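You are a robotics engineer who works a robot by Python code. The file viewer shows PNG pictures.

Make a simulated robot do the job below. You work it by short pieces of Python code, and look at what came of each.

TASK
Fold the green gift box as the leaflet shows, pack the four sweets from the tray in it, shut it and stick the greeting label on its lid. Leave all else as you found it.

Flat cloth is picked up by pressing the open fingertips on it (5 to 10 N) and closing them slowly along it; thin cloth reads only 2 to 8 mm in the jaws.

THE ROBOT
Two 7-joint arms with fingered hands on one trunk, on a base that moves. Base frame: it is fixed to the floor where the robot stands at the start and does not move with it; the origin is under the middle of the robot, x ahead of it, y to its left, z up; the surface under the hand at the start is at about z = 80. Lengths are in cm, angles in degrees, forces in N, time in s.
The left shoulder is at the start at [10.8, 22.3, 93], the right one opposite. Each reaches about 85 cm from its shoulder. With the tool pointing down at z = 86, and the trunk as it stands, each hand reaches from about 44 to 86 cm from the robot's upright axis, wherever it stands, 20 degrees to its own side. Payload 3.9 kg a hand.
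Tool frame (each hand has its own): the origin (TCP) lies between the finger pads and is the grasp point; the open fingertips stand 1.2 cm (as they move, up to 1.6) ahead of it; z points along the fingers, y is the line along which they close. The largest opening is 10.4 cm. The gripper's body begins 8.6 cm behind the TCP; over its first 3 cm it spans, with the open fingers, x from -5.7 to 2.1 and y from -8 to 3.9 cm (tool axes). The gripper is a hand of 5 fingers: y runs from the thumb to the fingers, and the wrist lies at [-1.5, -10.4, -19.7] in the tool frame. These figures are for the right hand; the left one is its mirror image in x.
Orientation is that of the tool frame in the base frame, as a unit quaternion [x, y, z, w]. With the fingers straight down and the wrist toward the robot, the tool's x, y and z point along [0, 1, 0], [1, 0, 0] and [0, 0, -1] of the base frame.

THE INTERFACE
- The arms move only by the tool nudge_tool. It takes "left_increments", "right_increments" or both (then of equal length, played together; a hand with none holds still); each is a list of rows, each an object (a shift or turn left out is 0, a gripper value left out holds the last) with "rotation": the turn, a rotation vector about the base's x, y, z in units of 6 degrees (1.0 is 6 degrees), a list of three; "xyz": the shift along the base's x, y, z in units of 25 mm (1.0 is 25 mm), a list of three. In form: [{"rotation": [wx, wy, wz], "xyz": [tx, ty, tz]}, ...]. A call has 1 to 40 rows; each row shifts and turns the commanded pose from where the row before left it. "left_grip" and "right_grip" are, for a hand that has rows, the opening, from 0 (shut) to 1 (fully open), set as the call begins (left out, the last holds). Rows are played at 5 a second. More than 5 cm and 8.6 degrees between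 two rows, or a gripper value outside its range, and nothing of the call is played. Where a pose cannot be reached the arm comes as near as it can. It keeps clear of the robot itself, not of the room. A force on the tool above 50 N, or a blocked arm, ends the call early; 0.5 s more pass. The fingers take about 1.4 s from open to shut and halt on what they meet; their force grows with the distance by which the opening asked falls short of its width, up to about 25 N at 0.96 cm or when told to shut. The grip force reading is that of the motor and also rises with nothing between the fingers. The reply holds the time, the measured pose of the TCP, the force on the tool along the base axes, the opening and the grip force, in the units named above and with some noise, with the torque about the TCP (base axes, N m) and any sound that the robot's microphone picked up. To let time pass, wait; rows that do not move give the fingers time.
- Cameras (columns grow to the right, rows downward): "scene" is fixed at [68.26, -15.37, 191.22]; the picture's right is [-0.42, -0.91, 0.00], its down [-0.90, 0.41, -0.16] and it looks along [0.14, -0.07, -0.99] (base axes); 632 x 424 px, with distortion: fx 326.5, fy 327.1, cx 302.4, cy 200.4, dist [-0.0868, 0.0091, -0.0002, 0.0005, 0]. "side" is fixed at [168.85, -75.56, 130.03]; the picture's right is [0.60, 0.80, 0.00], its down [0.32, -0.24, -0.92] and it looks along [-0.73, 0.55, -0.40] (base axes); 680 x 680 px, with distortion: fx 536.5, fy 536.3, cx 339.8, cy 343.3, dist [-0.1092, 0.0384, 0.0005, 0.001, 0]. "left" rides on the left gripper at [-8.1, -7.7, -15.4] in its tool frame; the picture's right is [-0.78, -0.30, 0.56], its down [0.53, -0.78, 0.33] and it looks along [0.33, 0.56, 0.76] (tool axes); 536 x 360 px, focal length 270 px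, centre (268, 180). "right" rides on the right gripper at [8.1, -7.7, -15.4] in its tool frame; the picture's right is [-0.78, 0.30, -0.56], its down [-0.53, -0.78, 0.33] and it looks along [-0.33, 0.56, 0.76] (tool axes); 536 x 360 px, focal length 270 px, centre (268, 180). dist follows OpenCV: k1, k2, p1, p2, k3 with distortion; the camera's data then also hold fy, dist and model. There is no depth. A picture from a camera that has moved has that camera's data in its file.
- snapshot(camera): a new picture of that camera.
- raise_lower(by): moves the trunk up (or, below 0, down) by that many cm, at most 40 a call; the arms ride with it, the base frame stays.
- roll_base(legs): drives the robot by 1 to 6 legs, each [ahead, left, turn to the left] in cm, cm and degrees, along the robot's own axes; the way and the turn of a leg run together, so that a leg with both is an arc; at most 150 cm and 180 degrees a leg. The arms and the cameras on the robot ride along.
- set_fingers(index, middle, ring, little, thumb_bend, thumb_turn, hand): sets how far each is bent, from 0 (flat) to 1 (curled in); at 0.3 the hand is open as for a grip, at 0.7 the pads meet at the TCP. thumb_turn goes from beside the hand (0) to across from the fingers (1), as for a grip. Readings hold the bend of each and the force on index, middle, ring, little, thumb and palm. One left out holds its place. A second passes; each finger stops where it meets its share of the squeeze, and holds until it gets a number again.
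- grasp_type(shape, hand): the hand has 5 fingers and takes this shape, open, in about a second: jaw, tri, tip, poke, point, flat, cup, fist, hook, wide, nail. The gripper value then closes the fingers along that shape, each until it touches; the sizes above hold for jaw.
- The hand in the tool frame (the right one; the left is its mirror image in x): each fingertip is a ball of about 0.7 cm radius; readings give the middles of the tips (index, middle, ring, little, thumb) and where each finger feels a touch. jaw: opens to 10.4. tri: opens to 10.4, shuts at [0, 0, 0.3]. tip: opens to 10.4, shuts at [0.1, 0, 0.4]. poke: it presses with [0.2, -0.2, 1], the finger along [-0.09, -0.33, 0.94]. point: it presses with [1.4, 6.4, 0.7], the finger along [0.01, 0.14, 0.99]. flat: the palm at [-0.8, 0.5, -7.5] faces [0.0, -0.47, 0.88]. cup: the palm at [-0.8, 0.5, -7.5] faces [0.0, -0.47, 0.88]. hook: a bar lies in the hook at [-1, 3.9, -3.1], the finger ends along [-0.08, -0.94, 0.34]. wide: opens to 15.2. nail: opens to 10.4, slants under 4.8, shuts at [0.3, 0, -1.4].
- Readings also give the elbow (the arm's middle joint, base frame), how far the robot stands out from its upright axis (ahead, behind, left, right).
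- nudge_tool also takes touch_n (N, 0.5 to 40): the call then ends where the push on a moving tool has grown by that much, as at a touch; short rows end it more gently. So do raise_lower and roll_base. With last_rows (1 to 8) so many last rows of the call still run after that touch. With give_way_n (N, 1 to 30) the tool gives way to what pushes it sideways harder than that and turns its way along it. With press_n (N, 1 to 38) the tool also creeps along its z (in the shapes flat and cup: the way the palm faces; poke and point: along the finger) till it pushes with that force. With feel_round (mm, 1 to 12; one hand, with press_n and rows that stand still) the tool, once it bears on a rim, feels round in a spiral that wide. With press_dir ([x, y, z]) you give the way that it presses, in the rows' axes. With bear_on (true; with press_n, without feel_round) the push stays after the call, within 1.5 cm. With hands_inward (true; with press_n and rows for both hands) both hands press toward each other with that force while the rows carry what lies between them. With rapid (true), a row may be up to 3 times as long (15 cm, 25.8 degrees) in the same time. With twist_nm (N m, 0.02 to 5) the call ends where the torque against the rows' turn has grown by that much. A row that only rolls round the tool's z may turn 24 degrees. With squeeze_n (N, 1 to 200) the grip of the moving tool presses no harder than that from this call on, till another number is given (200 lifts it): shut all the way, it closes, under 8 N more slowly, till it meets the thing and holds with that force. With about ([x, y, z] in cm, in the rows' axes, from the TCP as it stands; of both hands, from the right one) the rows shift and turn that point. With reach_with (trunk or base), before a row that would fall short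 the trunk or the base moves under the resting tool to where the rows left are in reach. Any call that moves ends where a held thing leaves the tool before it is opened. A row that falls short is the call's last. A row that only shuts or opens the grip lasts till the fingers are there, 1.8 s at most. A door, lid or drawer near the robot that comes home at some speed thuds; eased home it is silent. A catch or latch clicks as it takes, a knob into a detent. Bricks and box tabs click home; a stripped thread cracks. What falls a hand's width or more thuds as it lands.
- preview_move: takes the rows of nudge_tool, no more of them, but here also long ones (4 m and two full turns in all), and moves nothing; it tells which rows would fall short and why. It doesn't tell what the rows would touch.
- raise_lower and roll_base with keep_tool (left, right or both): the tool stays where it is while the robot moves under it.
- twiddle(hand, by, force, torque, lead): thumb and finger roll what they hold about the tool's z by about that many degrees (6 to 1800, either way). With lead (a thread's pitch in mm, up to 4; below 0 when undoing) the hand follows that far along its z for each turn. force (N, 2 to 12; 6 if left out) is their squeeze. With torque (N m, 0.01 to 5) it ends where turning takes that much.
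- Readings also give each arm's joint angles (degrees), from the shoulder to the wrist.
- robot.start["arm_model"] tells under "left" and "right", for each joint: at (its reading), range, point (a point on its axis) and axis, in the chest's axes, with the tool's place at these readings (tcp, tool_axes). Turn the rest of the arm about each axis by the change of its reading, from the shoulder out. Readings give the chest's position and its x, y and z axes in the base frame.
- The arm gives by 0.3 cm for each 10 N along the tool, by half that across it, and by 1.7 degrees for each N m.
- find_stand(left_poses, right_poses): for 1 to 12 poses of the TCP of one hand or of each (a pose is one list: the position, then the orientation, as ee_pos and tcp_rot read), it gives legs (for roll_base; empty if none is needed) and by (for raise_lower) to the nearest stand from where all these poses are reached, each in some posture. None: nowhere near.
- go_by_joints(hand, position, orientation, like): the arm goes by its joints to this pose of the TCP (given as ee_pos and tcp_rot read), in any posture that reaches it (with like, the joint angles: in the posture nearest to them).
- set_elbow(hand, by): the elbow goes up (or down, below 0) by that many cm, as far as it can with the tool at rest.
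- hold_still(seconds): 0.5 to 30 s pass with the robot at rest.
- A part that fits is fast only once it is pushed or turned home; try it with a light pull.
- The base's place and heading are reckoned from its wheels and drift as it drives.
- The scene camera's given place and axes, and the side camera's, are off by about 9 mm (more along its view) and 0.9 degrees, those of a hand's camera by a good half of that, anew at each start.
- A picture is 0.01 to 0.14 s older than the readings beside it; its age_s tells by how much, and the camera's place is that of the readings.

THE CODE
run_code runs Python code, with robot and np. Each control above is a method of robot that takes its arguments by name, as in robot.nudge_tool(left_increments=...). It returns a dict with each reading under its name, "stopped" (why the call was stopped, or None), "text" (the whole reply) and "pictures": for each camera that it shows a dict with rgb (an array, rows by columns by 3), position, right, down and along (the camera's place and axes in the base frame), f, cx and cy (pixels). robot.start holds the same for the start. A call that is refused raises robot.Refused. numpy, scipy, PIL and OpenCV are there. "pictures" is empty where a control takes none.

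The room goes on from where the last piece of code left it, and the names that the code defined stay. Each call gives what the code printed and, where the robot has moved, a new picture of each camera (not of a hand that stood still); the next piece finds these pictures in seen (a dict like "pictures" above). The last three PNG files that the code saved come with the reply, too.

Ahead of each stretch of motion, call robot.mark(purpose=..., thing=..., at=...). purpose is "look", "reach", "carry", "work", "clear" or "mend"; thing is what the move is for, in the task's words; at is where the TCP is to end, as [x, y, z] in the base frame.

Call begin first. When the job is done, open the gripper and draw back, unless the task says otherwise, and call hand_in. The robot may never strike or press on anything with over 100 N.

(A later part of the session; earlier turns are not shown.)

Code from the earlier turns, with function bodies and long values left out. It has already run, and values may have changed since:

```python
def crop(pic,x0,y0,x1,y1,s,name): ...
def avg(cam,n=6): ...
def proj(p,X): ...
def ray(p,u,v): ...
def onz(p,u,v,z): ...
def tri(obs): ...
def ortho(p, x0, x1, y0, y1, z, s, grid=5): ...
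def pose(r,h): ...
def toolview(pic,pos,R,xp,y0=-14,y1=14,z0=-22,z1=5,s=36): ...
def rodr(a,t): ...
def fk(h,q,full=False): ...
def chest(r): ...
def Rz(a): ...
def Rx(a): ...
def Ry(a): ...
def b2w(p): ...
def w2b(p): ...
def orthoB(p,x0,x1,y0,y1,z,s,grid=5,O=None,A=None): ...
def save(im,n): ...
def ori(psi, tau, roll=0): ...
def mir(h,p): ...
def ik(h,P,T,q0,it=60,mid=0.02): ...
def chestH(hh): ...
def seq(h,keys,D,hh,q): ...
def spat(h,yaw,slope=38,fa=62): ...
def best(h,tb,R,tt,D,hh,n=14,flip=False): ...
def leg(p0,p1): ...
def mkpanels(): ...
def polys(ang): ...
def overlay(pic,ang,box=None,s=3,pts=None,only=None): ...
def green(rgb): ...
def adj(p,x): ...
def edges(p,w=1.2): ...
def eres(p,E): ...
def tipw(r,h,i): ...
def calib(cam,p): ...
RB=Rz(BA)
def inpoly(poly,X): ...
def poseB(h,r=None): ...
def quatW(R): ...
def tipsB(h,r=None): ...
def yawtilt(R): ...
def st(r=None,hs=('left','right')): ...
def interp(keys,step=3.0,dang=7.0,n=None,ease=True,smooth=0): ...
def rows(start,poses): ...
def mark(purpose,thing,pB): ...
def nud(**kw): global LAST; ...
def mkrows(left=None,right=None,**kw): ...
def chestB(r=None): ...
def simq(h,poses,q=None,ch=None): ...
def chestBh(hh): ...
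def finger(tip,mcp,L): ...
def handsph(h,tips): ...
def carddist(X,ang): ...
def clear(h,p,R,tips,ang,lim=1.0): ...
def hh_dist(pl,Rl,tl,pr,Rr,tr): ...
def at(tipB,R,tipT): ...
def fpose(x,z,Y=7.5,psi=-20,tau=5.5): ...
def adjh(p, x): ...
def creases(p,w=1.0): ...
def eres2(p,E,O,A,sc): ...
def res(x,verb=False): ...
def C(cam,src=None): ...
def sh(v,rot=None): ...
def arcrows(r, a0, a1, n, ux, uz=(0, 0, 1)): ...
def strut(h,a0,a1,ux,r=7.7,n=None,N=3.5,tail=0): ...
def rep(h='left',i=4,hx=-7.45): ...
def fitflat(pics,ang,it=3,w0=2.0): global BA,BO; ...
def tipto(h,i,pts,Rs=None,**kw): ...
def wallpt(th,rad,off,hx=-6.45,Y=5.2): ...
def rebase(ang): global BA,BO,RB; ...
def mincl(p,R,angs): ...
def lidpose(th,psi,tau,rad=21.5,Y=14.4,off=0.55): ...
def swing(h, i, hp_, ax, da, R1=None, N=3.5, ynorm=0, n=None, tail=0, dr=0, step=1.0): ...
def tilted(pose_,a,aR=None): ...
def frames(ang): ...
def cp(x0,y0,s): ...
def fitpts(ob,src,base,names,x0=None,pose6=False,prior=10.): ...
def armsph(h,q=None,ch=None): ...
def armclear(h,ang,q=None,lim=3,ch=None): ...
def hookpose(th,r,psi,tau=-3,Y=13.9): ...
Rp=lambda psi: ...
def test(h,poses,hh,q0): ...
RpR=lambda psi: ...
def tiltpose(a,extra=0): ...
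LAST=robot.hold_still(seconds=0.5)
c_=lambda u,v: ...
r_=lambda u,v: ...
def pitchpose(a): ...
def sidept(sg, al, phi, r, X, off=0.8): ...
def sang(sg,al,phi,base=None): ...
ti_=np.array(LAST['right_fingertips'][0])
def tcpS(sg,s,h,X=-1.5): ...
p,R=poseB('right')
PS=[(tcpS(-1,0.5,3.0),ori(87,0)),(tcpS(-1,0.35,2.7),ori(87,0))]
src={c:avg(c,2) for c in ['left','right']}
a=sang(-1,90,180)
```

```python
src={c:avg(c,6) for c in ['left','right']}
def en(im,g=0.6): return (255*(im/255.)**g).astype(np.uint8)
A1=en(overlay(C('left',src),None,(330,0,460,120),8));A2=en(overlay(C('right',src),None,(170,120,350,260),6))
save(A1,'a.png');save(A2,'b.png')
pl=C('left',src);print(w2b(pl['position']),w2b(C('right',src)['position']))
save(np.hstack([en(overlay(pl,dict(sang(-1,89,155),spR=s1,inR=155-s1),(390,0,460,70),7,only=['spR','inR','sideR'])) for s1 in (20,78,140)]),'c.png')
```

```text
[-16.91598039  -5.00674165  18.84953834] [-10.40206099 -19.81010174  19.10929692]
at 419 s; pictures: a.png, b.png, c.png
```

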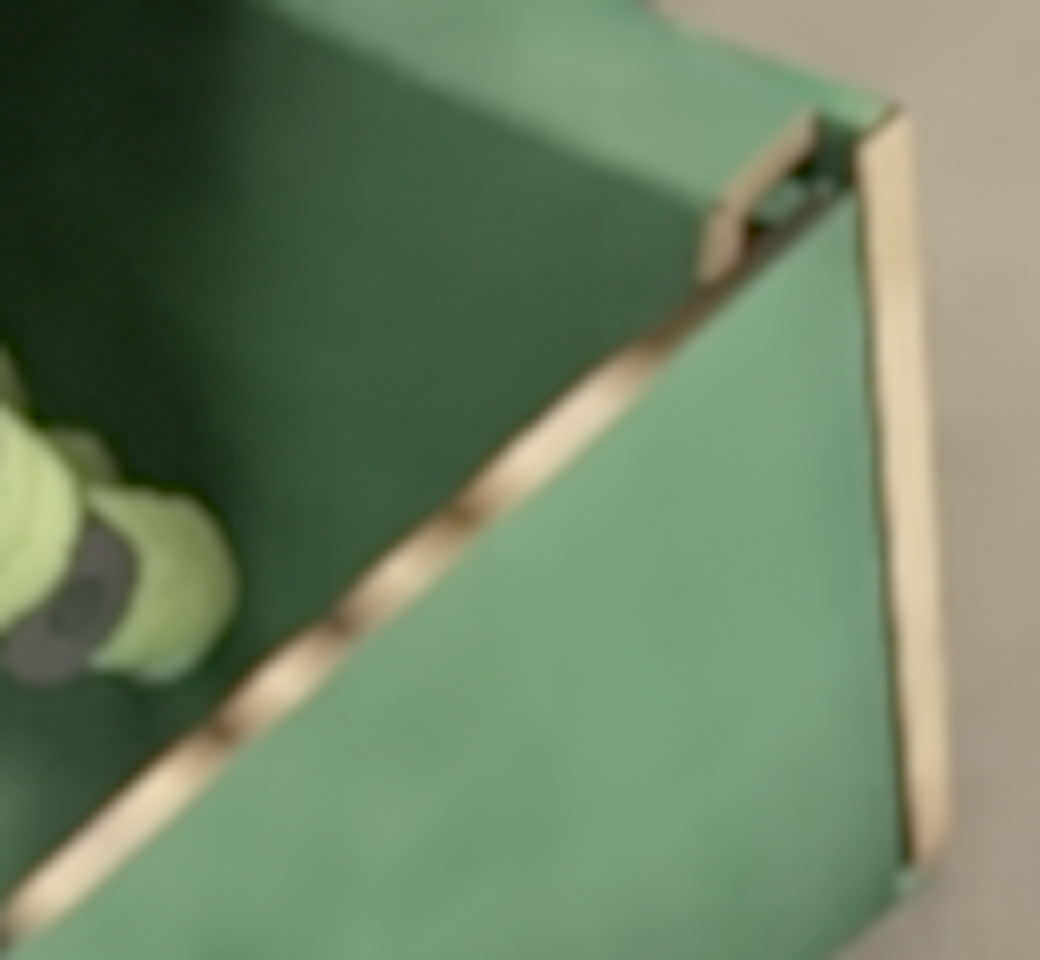

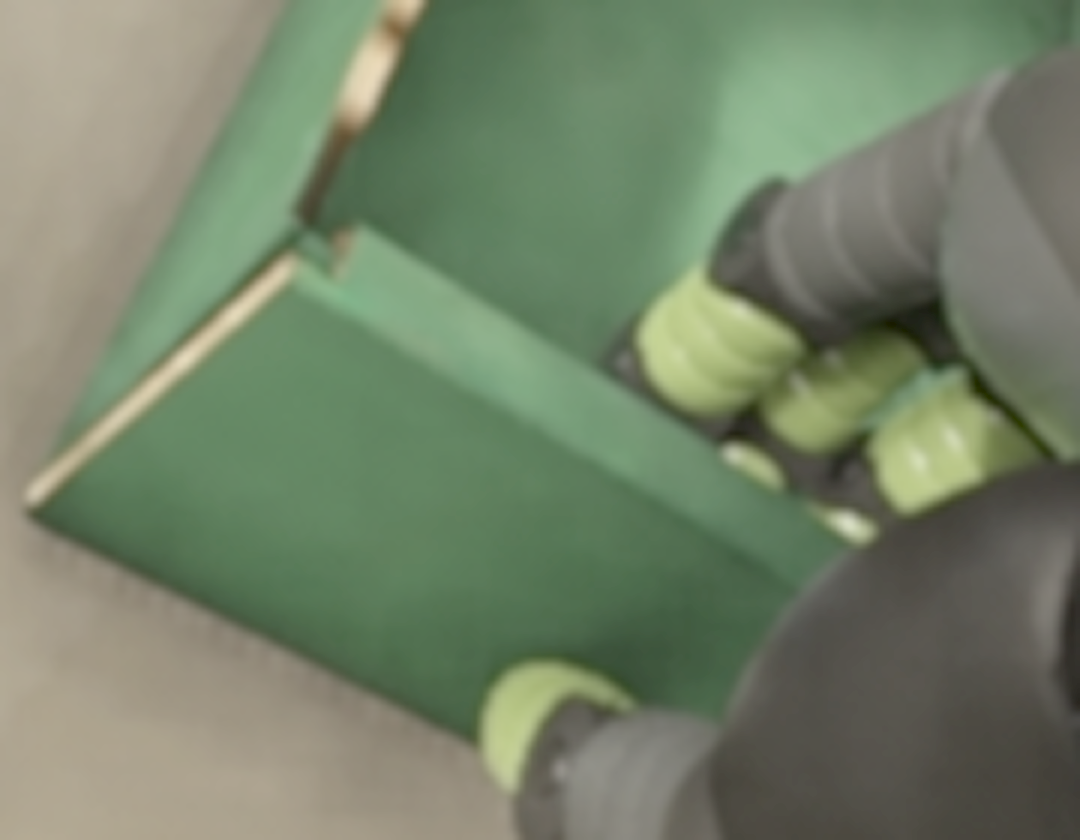

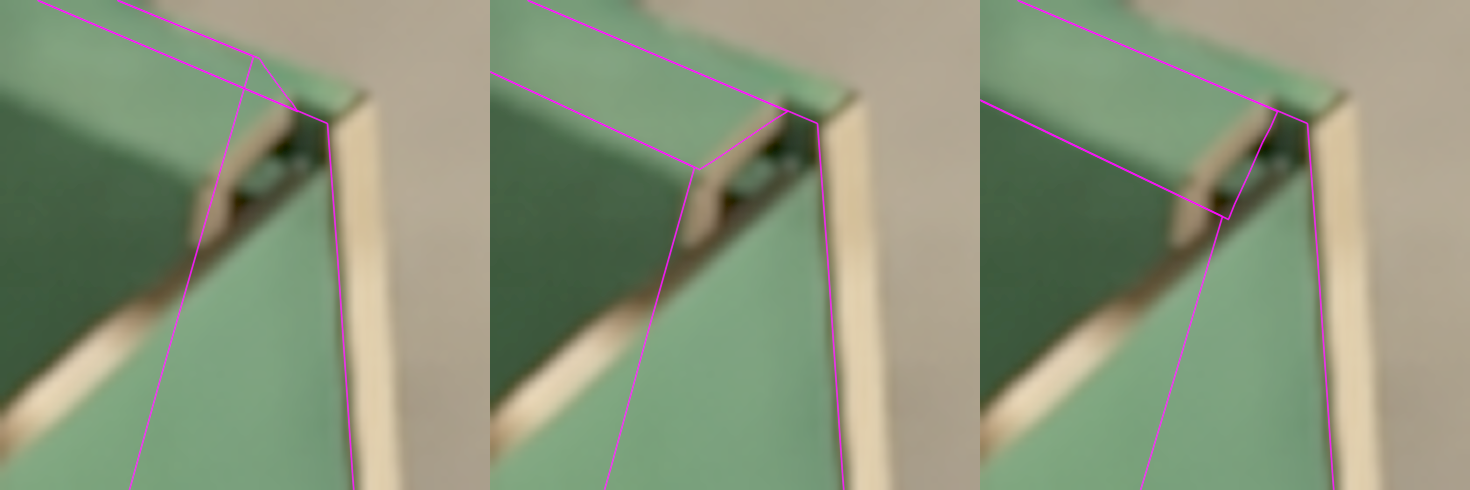

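```python
p,R=poseB('right')
PS=[(p+[0,0,0.55],ori(87.5,3)),(p+[0,-0.05,0.9],ori(87.5,6.5)),(p+[0,-0.1,1.05],ori(87.5,10))]
mark('work','inner panel of the right side wall',p+[0,-0.2,0.3])
nud(right_increments=rows((p,R),PS)+[{}]*3);st();print(tipsB('right').round(2),LAST['right_moment'])
src={c:avg(c,3) for c in ['left','right']}
save(np.hstack([en(overlay(C('left',src),None,(300,0,460,140),4)),en(overlay(C('right',src),None,(160,120,360,260),4))]),'a.png')
```

```text
t 420.8 stopped: None
  left tcp [-7.61  1.96  2.74] ori [-8.4, 0.3, -0.4] F [ 0.6  3.6 16.4] w 0.05 ff [18.2, 7.0, 2.2, 0.1, 26.9, 0.0] idx [-7.08  0.91  2.39] th [-8.39  1.74  2.51] q [91, 22, -97, 125, 44, -97, 107]
  right tcp [ -1.45 -11.88   3.59] ori [87.6, 9.7, -0.0] F [ 0.2 -3.2 -1.7] w 2.02 ff [8.5, 2.9, 1.8, 1.9, 18.4, 0.1] idx [ -1.95 -10.1    3.56] th [ -1.46 -12.65   3.35] q [71, 38, -61, 85, 109, -75, -62]
  * ['left_mean force: [-3.35, -1.32, 18.87]', 'left_still pressing with: 16', 'left_touch: [[-1.01, 0.15, 0.31], [1.03, -0.11, 0.37], [2.67, -0.41, 0.05], -, [-0.22, -0.19, 0.23]]', 'right_mean force: [1.81, 0.89, -1.67]', 'right_touch: [[0.49, 1.41, 0.26], [-1.19, 1.41, 0.33], [-2.8, 1.54, -0.07], [-4.32, 1.54, -1.3], [0.12, -0.4, 0.01]]', "right joints allow a turn about the tool's z of: [210.0, -120.0]"]
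[[ -1.95 -10.1    3.56]
 [ -0.23 -10.04   3.59]
 [  1.38 -10.07   4.07]
 [  2.81 -10.12   5.2 ]
 [ -1.46 -12.65   3.35]] [0.0, -0.09, 0.14]
at 421 s; pictures: scene, right, side, a.png
```

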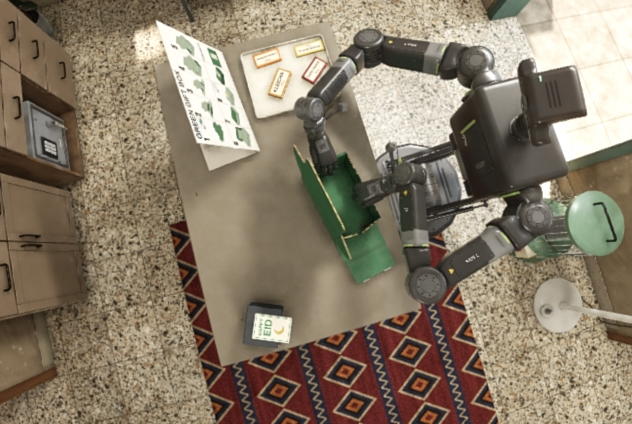

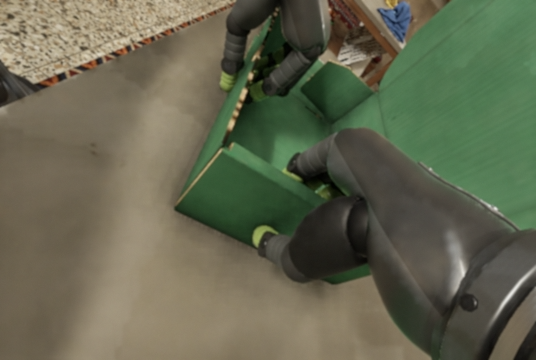

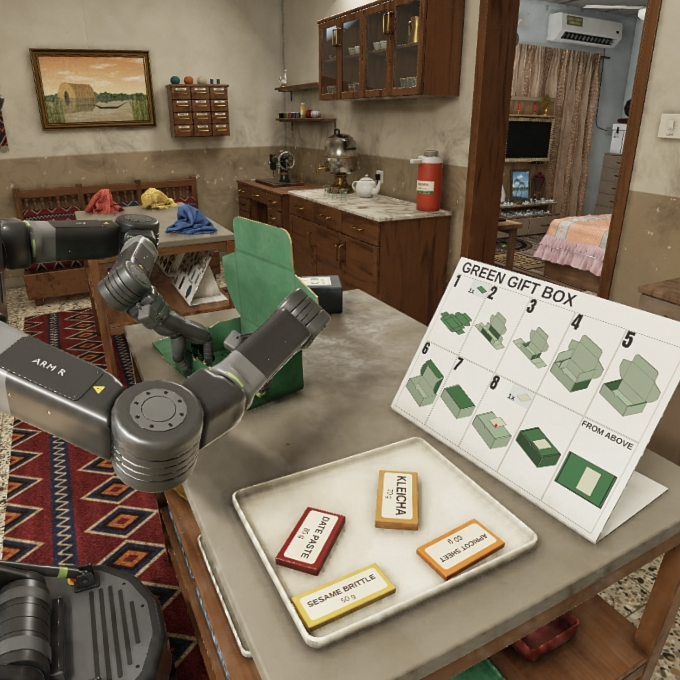

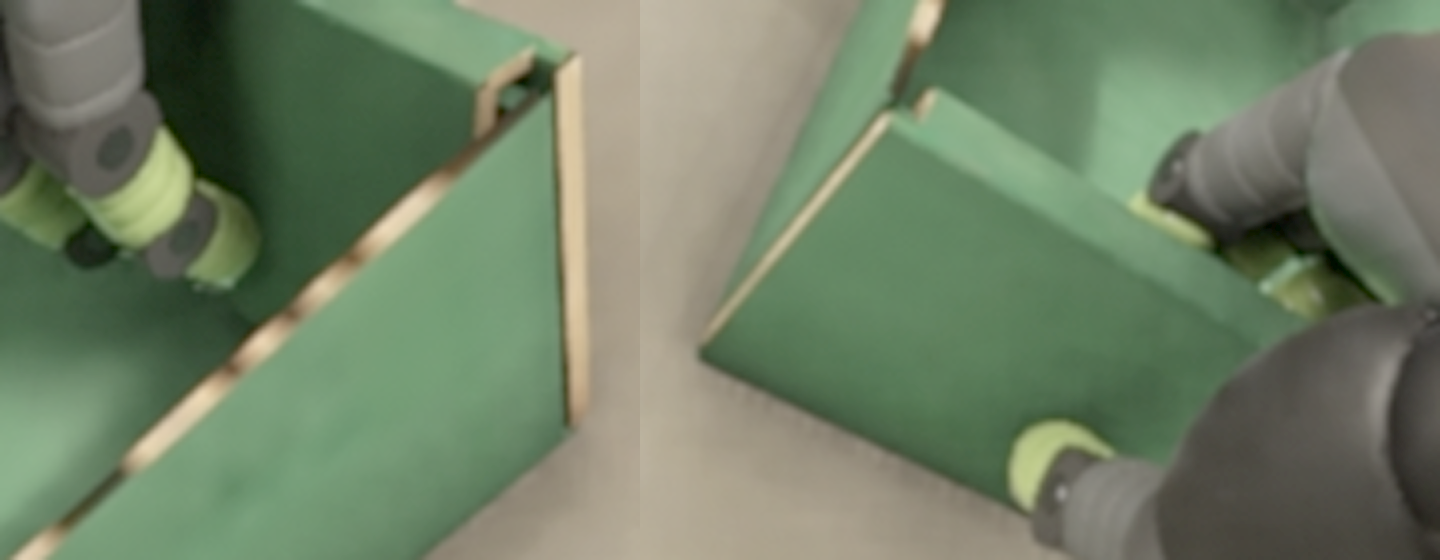

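```python
p,R=poseB('right')
PS=[(p+[0,-0.1,0.05],ori(87.5,13)),(p+[0,-0.25,0.1],ori(87.5,16))]
nud(right_increments=rows((p,R),PS)+[{}]*3);st();print(tipsB('right').round(2),LAST['right_moment'])
src={c:avg(c,3) for c in ['left','right']}
save(np.hstack([en(overlay(C('left',src),None,(300,0,460,140),4)),en(overlay(C('right',src),None,(160,120,360,260),4))]),'a.png')
```

```text
t 422.2 stopped: None
  left tcp [-7.63  1.96  2.74] ori [-8.4, 0.3, -0.4] F [-1.   2.  16.6] w 0.05 ff [18.1, 7.0, 2.2, 0.0, 26.9, 0.1] idx [-7.1   0.91  2.39] th [-8.41  1.74  2.51] q [91, 22, -97, 125, 44, -97, 107]
  right tcp [ -1.44 -12.11   3.69] ori [87.7, 15.7, 0.1] F [-1.  -1.4 -3.1] w 1.65 ff [7.9, 2.9, 1.4, 4.9, 18.1, 0.1] idx [ -2.   -10.63   3.82] th [ -1.58 -12.72   3.54] q [68, 39, -60, 83, 114, -74, -67]
  * ['left_mean force: [-2.41, -0.77, 16.06]', 'left_still pressing with: 16', 'left_touch: [[-1.04, 0.21, 0.23], [1.01, -0.06, 0.34], [2.59, -0.44, -0.02], -, [-0.23, -0.17, 0.21]]', 'right_mean force: [0.43, -0.65, -3.14]', 'right_touch: [[0.49, 1.05, 0.21], [-1.12, 1.06, 0.23], [-2.81, 1.27, -0.25], [-4.24, 1.63, -1.4], [0.13, -0.14, 0.14]]', "right joints allow a turn about the tool's z of: [210.0, -120.0]"]
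[[ -2.   -10.63   3.82]
 [ -0.38 -10.53   3.86]
 [  1.3  -10.5    4.26]
 [  2.81 -10.52   5.49]
 [ -1.58 -12.72   3.54]] [0.05, -0.24, 0.24]
at 422 s; pictures: scene, right, side, a.png
```

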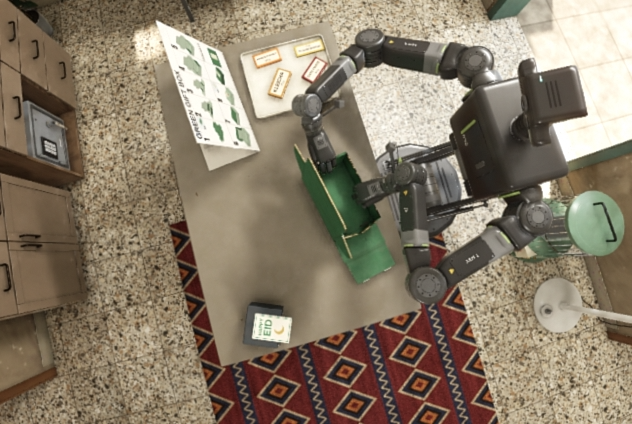

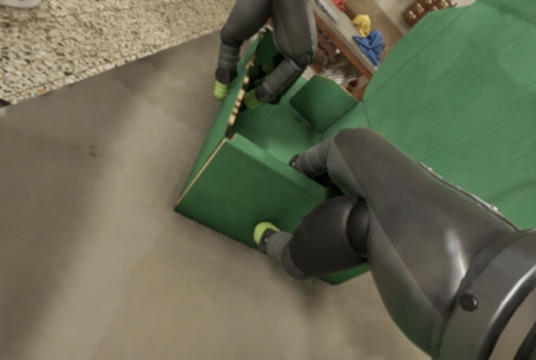

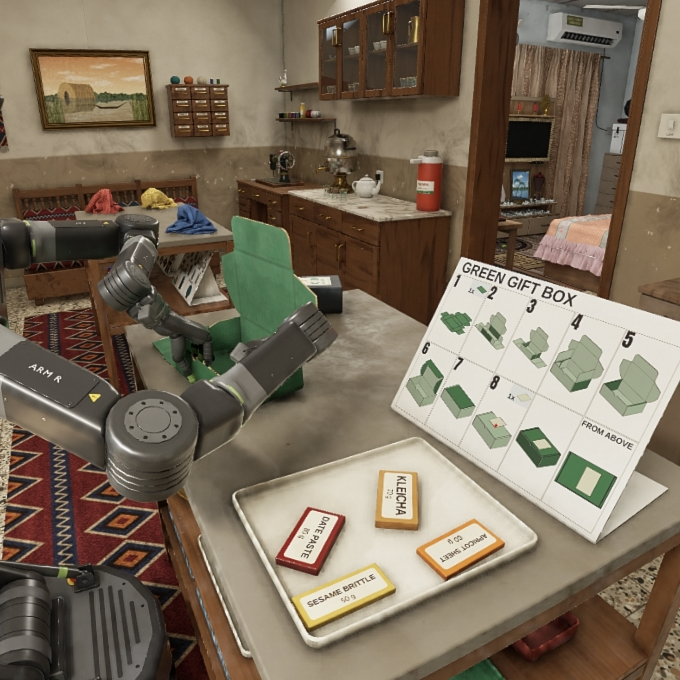

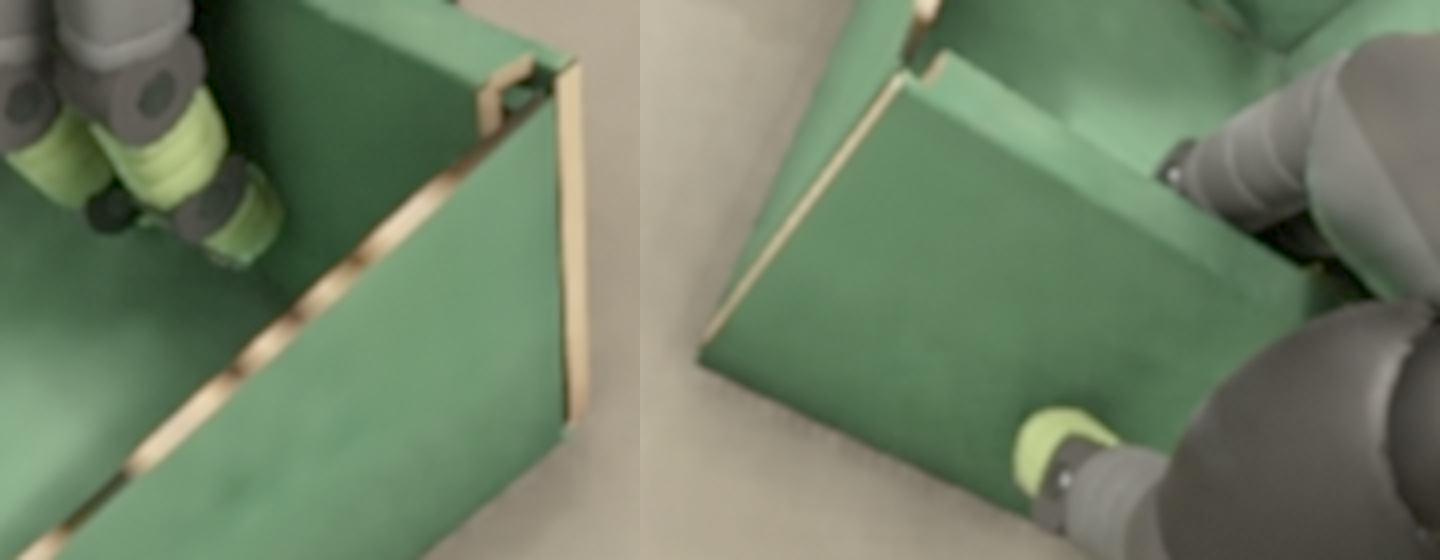

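```python
p,R=poseB('right')
PS=[(p+[0,0.05,-0.15],ori(87.5,12)),(p+[0,0.15,-0.35],ori(87.5,7)),(p+[0,0.25,-0.5],ori(87.5,2))]
nud(right_increments=rows((p,R),PS)+[{}]*2);st();print(tipsB('right').round(2),LAST['right_moment'])
src={c:avg(c,3) for c in ['left','right']}
save(np.hstack([en(overlay(C('left',src),None,(300,0,460,140),4)),en(overlay(C('right',src),None,(160,120,360,260),4))]),'a.png')
```

```text
t 423.4 stopped: None
  left tcp [-7.58  1.97  2.74] ori [-8.3, 0.3, -0.3] F [ 0.5  3.3 15.9] w 0.04 ff [18.3, 7.1, 2.3, 0.0, 26.6, 0.0] idx [-7.05  0.92  2.39] th [-8.36  1.74  2.51] q [91, 22, -97, 125, 44, -97, 107]
  right tcp [ -1.34 -11.91   3.45] ori [86.7, 2.3, -0.1] F [ 0.5 -3.5  1.2] w 1.4 ff [8.1, 3.2, 1.3, 1.2, 18.0, 0.0] idx [ -1.85 -10.59   3.25] th [ -1.35 -12.65   3.31] q [74, 37, -65, 87, 103, -76, -56]
  * ['left_mean force: [-3.0, 0.33, 16.11]', 'left_still pressing with: 16', 'left_touch: [[-0.96, 0.16, 0.3], [0.99, -0.11, 0.36], [2.64, -0.32, -0.03], -, [-0.16, -0.2, 0.13]]', 'right_mean force: [4.26, 0.99, 1.61]', 'right_touch: [[0.48, 0.84, 0.27], [-1.17, 0.87, 0.26], [-2.76, 1.13, -0.13], [-4.32, 1.19, -1.35], [0.01, -0.14, 0.13]]', "right joints allow a turn about the tool's z of: [200.0, -130.0]"]
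[[ -1.85 -10.59   3.25]
 [ -0.19 -10.43   3.23]
 [  1.56 -10.51   3.6 ]
 [  2.97 -10.55   4.83]
 [ -1.35 -12.65   3.31]] [-0.03, -0.01, 0.1]
at 423 s; pictures: scene, right, side, a.png
```

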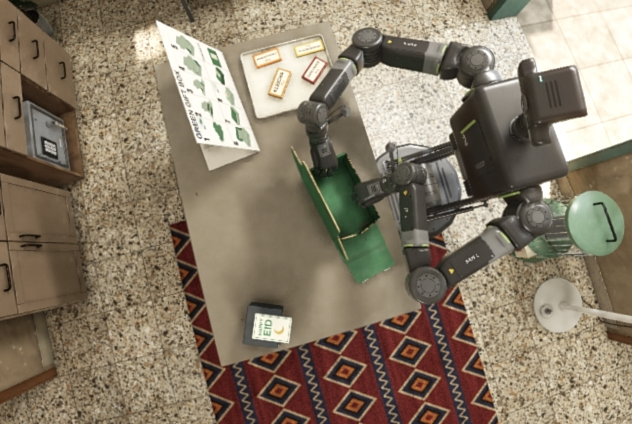

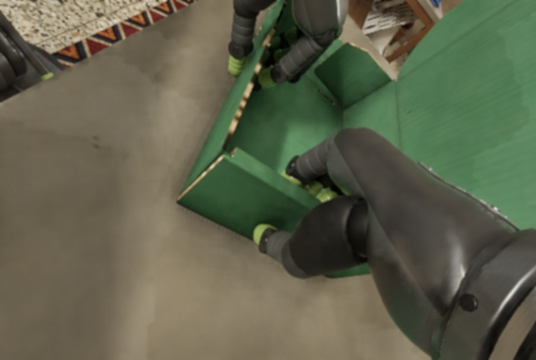

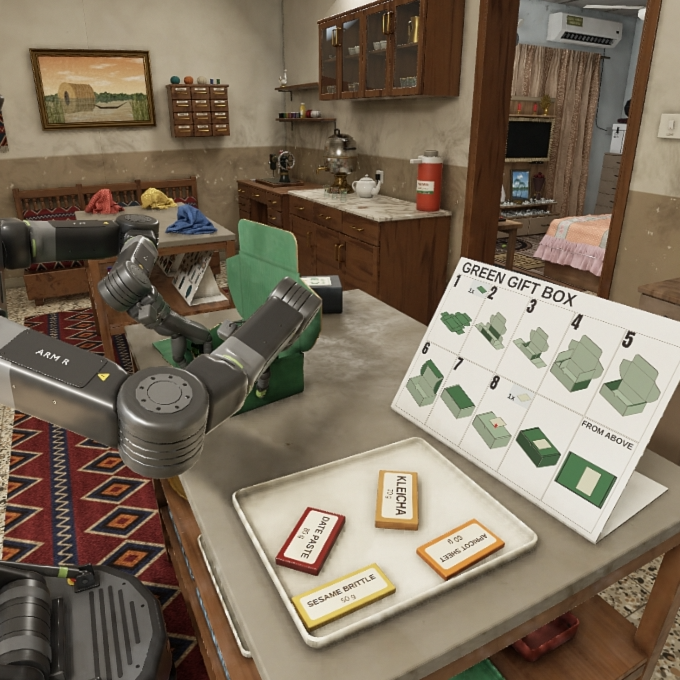

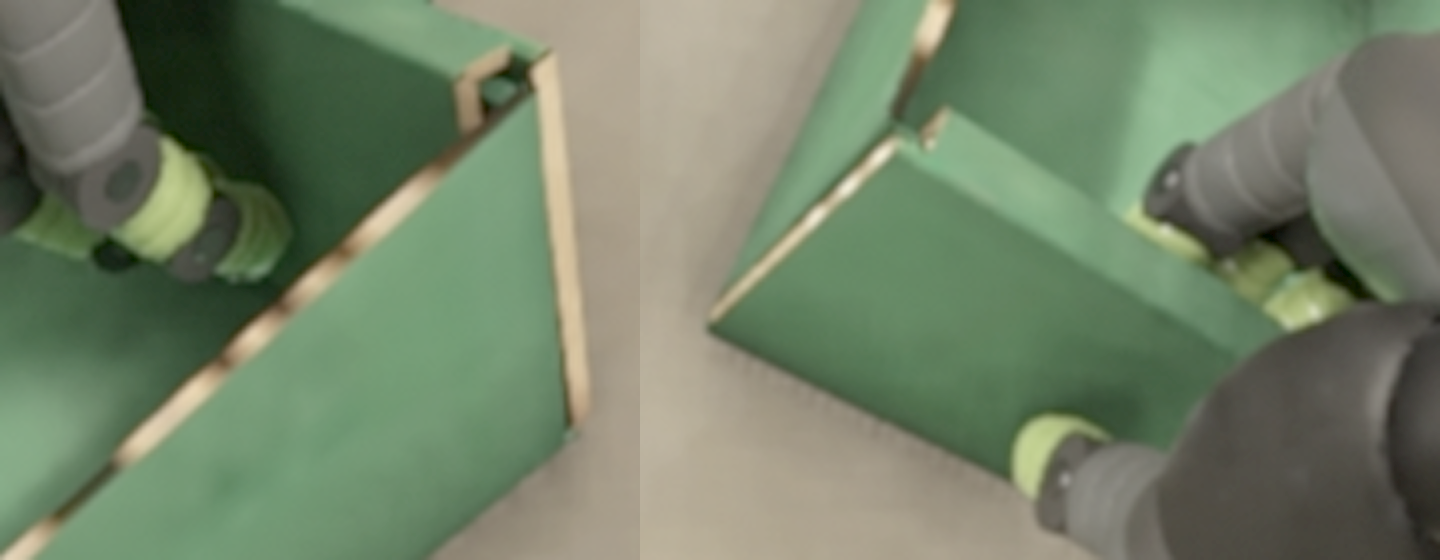

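```python
print(list(robot.start.keys()));print(LAST['text'])
src={c:avg(c,6) for c in ['left','scene']}
save(en(overlay(C('left',src),None,(270,0,460,140),6),0.45),'a.png')
save(np.hstack([en(overlay(C('scene',src),x_,(300,140,370,200),8),0.6) for x_ in (None,sang(-1,90,180))]),'b.png')
```

```text
['stopped', 'text', 't', 'left_ee_pos', 'left_tcp_rot', 'left_force', 'left_moment', 'left_gripper_width', 'left_finger_force', 'left_shape', 'left_bend', 'left_finger forces', 'left_fingertips', 'left_joint angles', 'left_elbow', 'right_ee_pos', 'right_tcp_rot', 'right_force', 'right_moment', 'right_gripper_width', 'right_finger_force', 'right_shape', 'right_bend', 'right_finger forces', 'right_fingertips', 'right_joint angles', 'right_elbow', 'trunk travel left (down, up)', 'robot x, y, heading', 'stands out', 'chest position', 'chest axes', 'pictures', 'arm_model']
t: 423.4
left_ee_pos: [78.13, -42.53, 82.74]
left_tcp_rot: [0.073, 0.997, 0.002, 0.003]
left_force: [-3.3, 0.5, 15.9]
left_mean force: [-3.0, 0.33, 16.11]
left_still pressing with: 16
left_moment: [-0.01, -0.04, 0.0]
left_gripper_width: 0.04
left_finger_force: 24.7
left_shape: wide
left_bend: [0.7, 0.71, 0.72, 0.72, 0.69, 1.0]
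left_finger forces: [18.3, 7.1, 2.3, 0.0, 26.6, 0.0]
left_fingertips: [[-0.96, 0.67, 0.36], [0.97, 0.3, 0.27], [2.75, 0.11, 0.04], [4.24, 0.22, -1.23], [-0.33, -0.74, 0.23]]
left_touch: [[-0.96, 0.16, 0.3], [0.99, -0.11, 0.36], [2.64, -0.32, -0.03], -, [-0.16, -0.2, 0.13]]
left_joint angles: [90.9, 21.7, -96.8, 125.1, 44.0, -97.0, 106.7]
left_elbow: [47.13, -41.36, 104.04]
right_ee_pos: [92.02, -36.32, 83.45]
right_tcp_rot: [-0.686, 0.728, 0.015, -0.013]
right_force: [3.5, 0.5, 1.2]
right_mean force: [4.26, 0.99, 1.61]
right_moment: [-0.03, -0.01, 0.1]
right_gripper_width: 1.4
right_finger_force: 25.7
right_shape: wide
right_bend: [0.67, 0.65, 0.64, 0.65, 0.67, 1.0]
right_finger forces: [8.1, 3.2, 1.3, 1.2, 18.0, 0.0]
right_fingertips: [[0.59, 1.28, 0.25], [-1.06, 1.53, 0.28], [-2.81, 1.57, -0.08], [-4.22, 1.66, -1.31], [-0.03, -0.74, 0.11]]
right_touch: [[0.48, 0.84, 0.27], [-1.17, 0.87, 0.26], [-2.76, 1.13, -0.13], [-4.32, 1.19, -1.35], [0.01, -0.14, 0.13]]
right_joint angles: [74.5, 37.3, -65.3, 86.6, 103.3, -75.8, -56.1]
right_elbow: [117.69, -61.93, 98.31]
right joints allow a turn about the tool's z of: [200.0, -130.0]
trunk travel left (down, up): [-20.2, 19.0]
robot x, y, heading: [71.69, -83.18, 78.2]
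stands out: [58.5, 41.4, 38.7, 48.6]
chest position: [71.86, -82.29, 109.05]
chest axes: [[0.2034, 0.9705, -0.1295], [-0.9787, 0.2052, 0.0008], [0.0273, 0.1266, 0.9916]]
at 423 s; pictures: a.png, b.png
```

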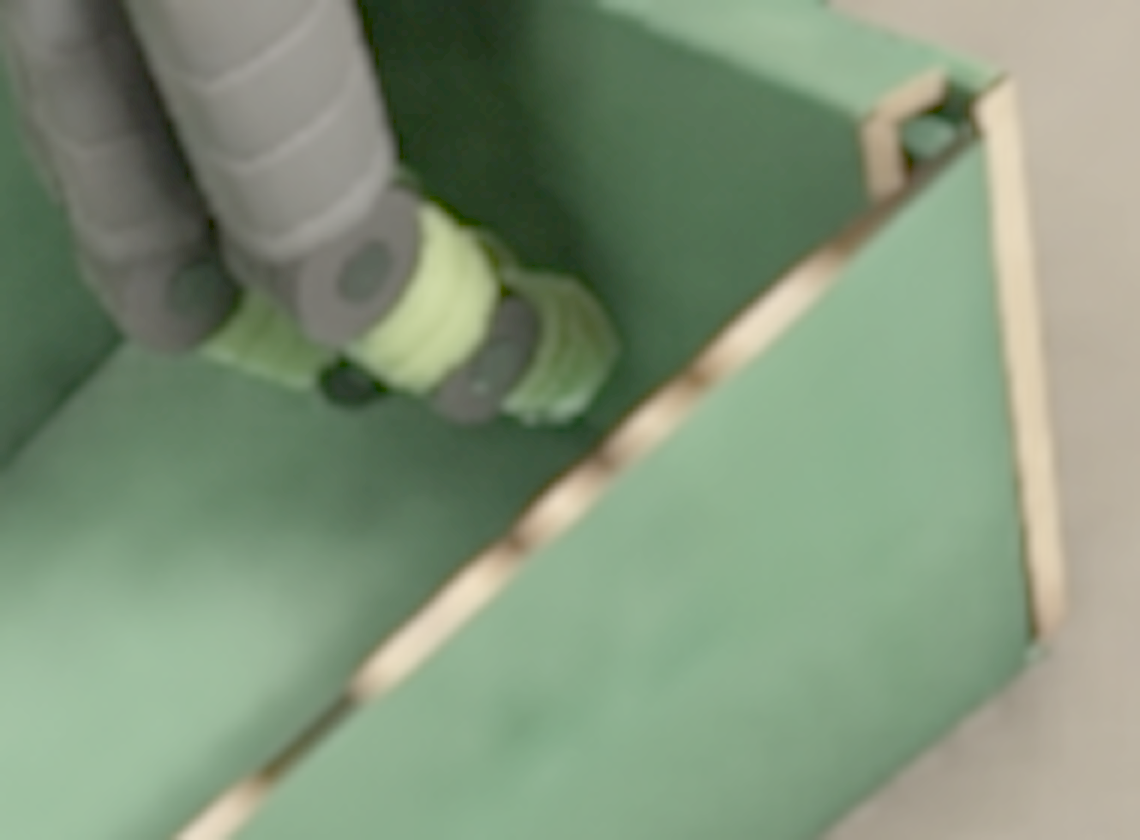

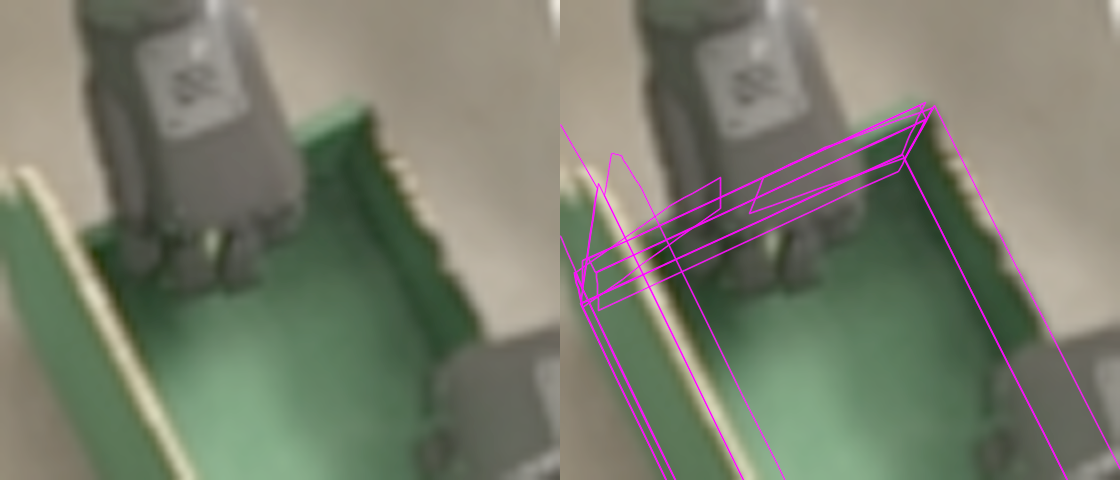

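```python
pl=C('left',src);f6=cp(270,0,6)
def onX(p,uv,X):
    o=w2b(p['position']);d=RB.T@ray(p,*uv);return o+d*(X-o[0])/d[0]
for nm,uv,X in [('wall top outer',(1005,75),-7.75),('wall top inner',(975,100),-7.75),('wall bot outer',(1063,615),-7.75),('wall bot inner',(1035,640),-7.75),('base corner',(1030,660),-7.8),('spine outer end top',(942,70),-7.45),('spine outer end under',(945,97),-7.45),('inner top vis',(860,125),-7.45),('inner top hid',(897,122),-7.45),('inner low vis',(870,200),-7.45),('inner low hid',(903,185),-7.45)]:
    print(nm,onX(pl,f6(*uv),X).round(2))
print('foot line',[w2b(onz(pl,*f6(*uv),80.25)).round(2) for uv in [(595,420),(620,440)]])
save(en(overlay(pl,None,(400,0,460,50),18),0.6),'a.png')
```

```text
wall top outer [ -7.75 -12.26   8.08]
wall top inner [ -7.75 -12.02   8.1 ]
wall bot outer [ -7.75 -12.3    0.92]
wall bot inner [ -7.75 -11.96   0.87]
base corner [ -7.8  -11.84   0.68]
spine outer end top [ -7.45 -12.02   8.25]
spine outer end under [ -7.45 -12.01   8.01]
inner top vis [ -7.45 -11.35   8.41]
inner top hid [ -7.45 -11.62   8.16]
inner low vis [ -7.45 -11.31   7.7 ]
inner low hid [ -7.45 -11.59   7.58]
foot line [array([ -0.67, -11.4 ,   0.25]), array([ -1.23, -11.38,   0.25])]
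at 423 s; pictures: a.png
```

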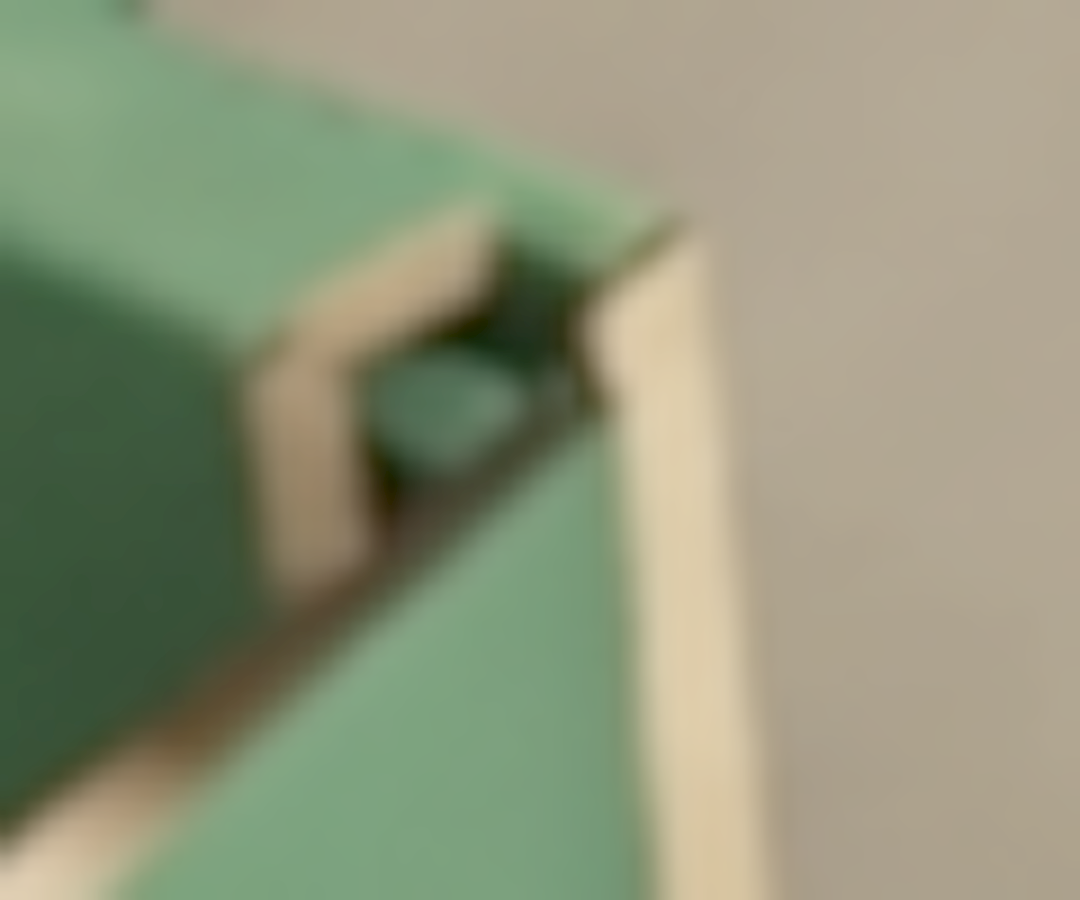

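```python
def thick(h):
    p,R=poseB(h);T=LAST.get(h+'_touch');
    try: return [round(float(abs((R@(np.array(T[i])-np.array(T[4])))[1])),2) for i in range(3) if not isinstance(T[i],str) and T[i] is not None]
    except Exception as e: return T
p,R=poseB('right')
PS=[(p+[0,-0.15,0.15],ori(87.5,6)),(p+[0,-0.3,0.25],ori(88,10))]
nud(right_increments=rows((p,R),PS)+[{}]*2);st(hs=['right']);print(thick('right'))
p,R=poseB('right')
PS=[(p+[0,0.05,-0.15],ori(88,6)),(p+[0,0.1,-0.3],ori(88,2)),(p+[0,0.15,-0.45],ori(88,-2))]
nud(right_increments=rows((p,R),PS)+[{}]*2);st(hs=['right']);print(thick('right'))
pl=C('left',{'left':avg('left',4)})
save(en(overlay(pl,None,(400,0,460,50),18),0.6),'a.png')
```

```text
t 424.3 stopped: None
  right tcp [ -1.34 -12.13   3.47] ori [88.6, 9.8, -0.3] F [-0.5 -1.  -0.6] w 1.29 ff [9.5, 3.3, 2.2, 4.5, 20.4, 0.1] idx [ -1.89 -10.81   3.44] th [ -1.34 -12.63   3.29] q [71, 38, -62, 84, 109, -76, -64]
  * ['left_mean force: [-2.6, -0.2, 16.07]', 'left_still pressing with: 16', 'left_touch: [[-1.02, 0.12, 0.31], [1.03, -0.14, 0.35], [2.57, -0.33, 0.0], -, [-0.2, -0.2, 0.21]]', 'right_mean force: [1.26, 1.21, -0.5]', 'right_touch: [[0.64, 0.94, 0.21], [-1.18, 0.95, 0.18], [-2.79, 1.1, -0.18], [-4.4, 1.36, -1.18], [0.11, -0.13, 0.21]]', "right joints allow a turn about the tool's z of: [210.0, -120.0]"]
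[1.07, 1.03, 1.07]
t 425.4 stopped: None
  right tcp [ -1.28 -12.     3.41] ori [87.5, -1.5, -0.1] F [ 1.7 -1.9  6.5] w 1.21 ff [8.4, 3.8, 2.7, 2.3, 19.8, 0.0] idx [ -1.82 -10.79   3.08] th [ -1.26 -12.56   3.38] q [77, 36, -68, 87, 102, -77, -54]
  * ['left_mean force: [-2.88, 0.75, 16.55]', 'left_still pressing with: 16', 'left_touch: [[-1.04, 0.22, 0.33], [1.01, -0.13, 0.31], [2.57, -0.34, -0.05], -, [-0.19, -0.14, 0.24]]', 'right_mean force: [3.21, 1.24, 5.7]', 'right_touch: [[0.52, 0.82, 0.34], [-1.11, 0.87, 0.31], [-2.77, 0.95, -0.11], [-4.28, 1.04, -1.2], [0.02, -0.09, 0.11]]', "right joints allow a turn about the tool's z of: [200.0, -130.0]"]
[0.92, 0.9, 0.92]
at 425 s; pictures: scene, right, side, a.png
```

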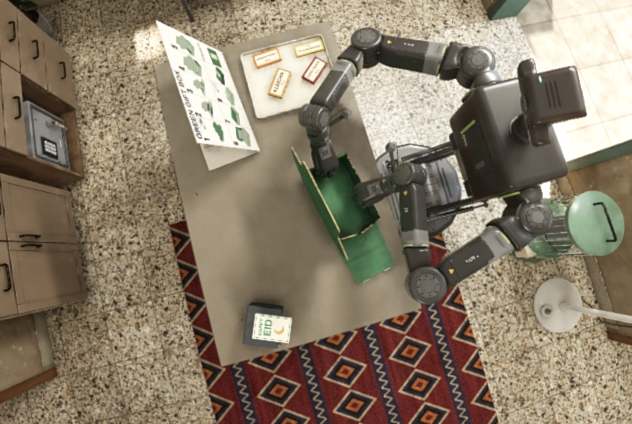

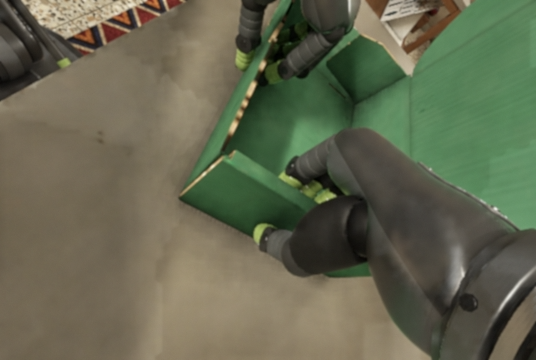

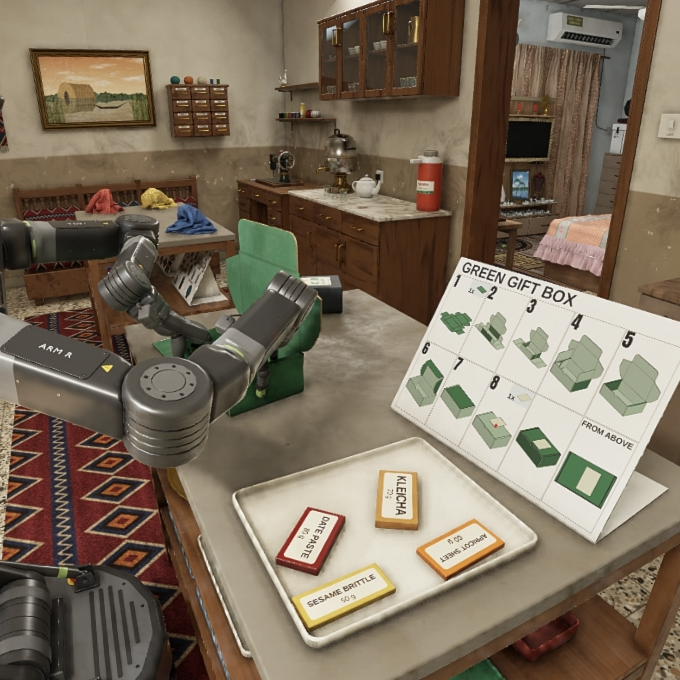

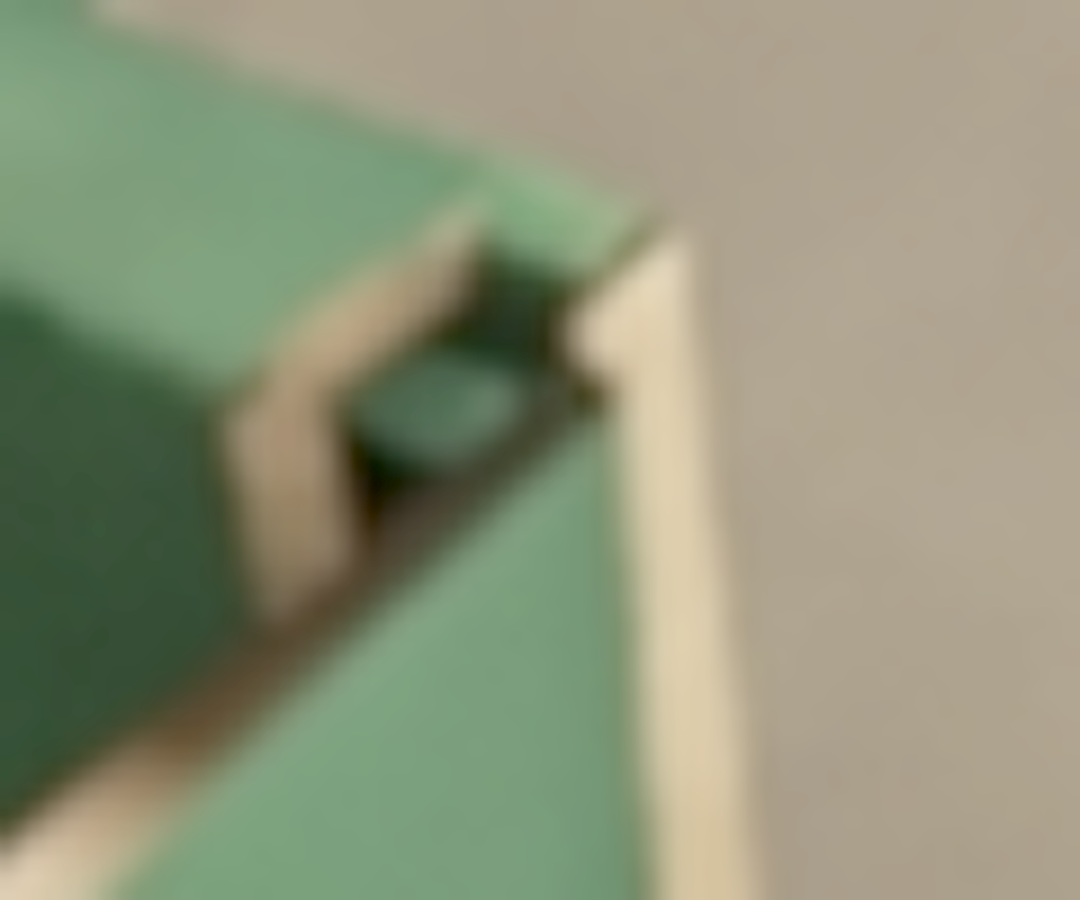

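```python
p,R=poseB('right')
PS=[(p+[0,0.0,-0.1],ori(87.5,-5)),(p+[0,0.05,-0.2],ori(87.5,-8))]
nud(right_increments=rows((p,R),PS)+[{}]*2);st(hs=['right']);print(thick('right'))
pl=C('left',{'left':avg('left',4)})
A1=en(overlay(pl,None,(400,0,460,50),10),0.6)
p,R=poseB('right')
nud(right_increments=rows((p,R),[(p+[0,0.5,0.5],ori(87.5,-3))])+[{}],right_grip=2.6/15.2);st(hs=['right']);print(tipsB('right').round(2))
pl=C('left',{'left':avg('left',4)})
save(np.hstack([A1,en(overlay(pl,None,(400,0,460,50),10),0.6)]),'a.png')
save(en(overlay(pl,None,(270,0,460,140),6),0.45),'b.png')
```

```text
t 426.6 stopped: None
  right tcp [ -1.48 -11.95   3.59] ori [87.6, -8.1, 0.1] F [-1.7 -1.1  2.9] w 1.14 ff [9.9, 4.3, 2.6, 1.1, 19.3, 0.0] idx [ -2.11 -10.73   3.14] th [ -1.52 -12.58   3.46] q [80, 34, -71, 88, 97, -79, -50]
  * ['left_mean force: [-2.68, 0.1, 13.59]', 'left_still pressing with: 16', 'left_touch: [[-0.96, 0.18, 0.28], [0.97, -0.08, 0.22], [2.57, -0.41, -0.04], -, [-0.16, -0.19, 0.16]]', 'right_mean force: [1.89, -1.4, 5.45]', 'right_touch: [[0.56, 0.78, 0.32], [-1.13, 0.86, 0.43], [-2.8, 0.92, -0.01], [-4.15, 0.9, -1.19], [0.07, -0.16, 0.07]]', "right joints allow a turn about the tool's z of: [200.0, -130.0]", 'heard: click, click, click, click, click, click']
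[0.92, 0.91, 0.96]
t 428.3 stopped: None
  right tcp [ -1.45 -11.44   3.14] ori [87.6, -3.1, -0.1] F [-0.   0.6 -0.6] w 2.73 ff [0.0, 0.0, 0.0, 0.0, 0.0, 0.0] idx [-2.01 -9.39  2.6 ] th [ -1.64 -13.55   3.04] q [77, 35, -68, 88, 100, -77, -53]
  * ['left_still pressing with: 16', 'left_touch: [[-1.06, 0.21, 0.27], [1.0, -0.06, 0.29], [2.54, -0.44, 0.07], -, [-0.19, -0.3, 0.23]]', "right joints allow a turn about the tool's z of: [200.0, -130.0]", 'heard: click, click']
[[ -2.01  -9.39   2.6 ]
 [ -0.23  -9.47   2.58]
 [  1.34  -9.41   2.97]
 [  2.79  -9.23   4.32]
 [ -1.64 -13.55   3.04]]
at 428 s; pictures: scene, right, side, a.png, b.png
```

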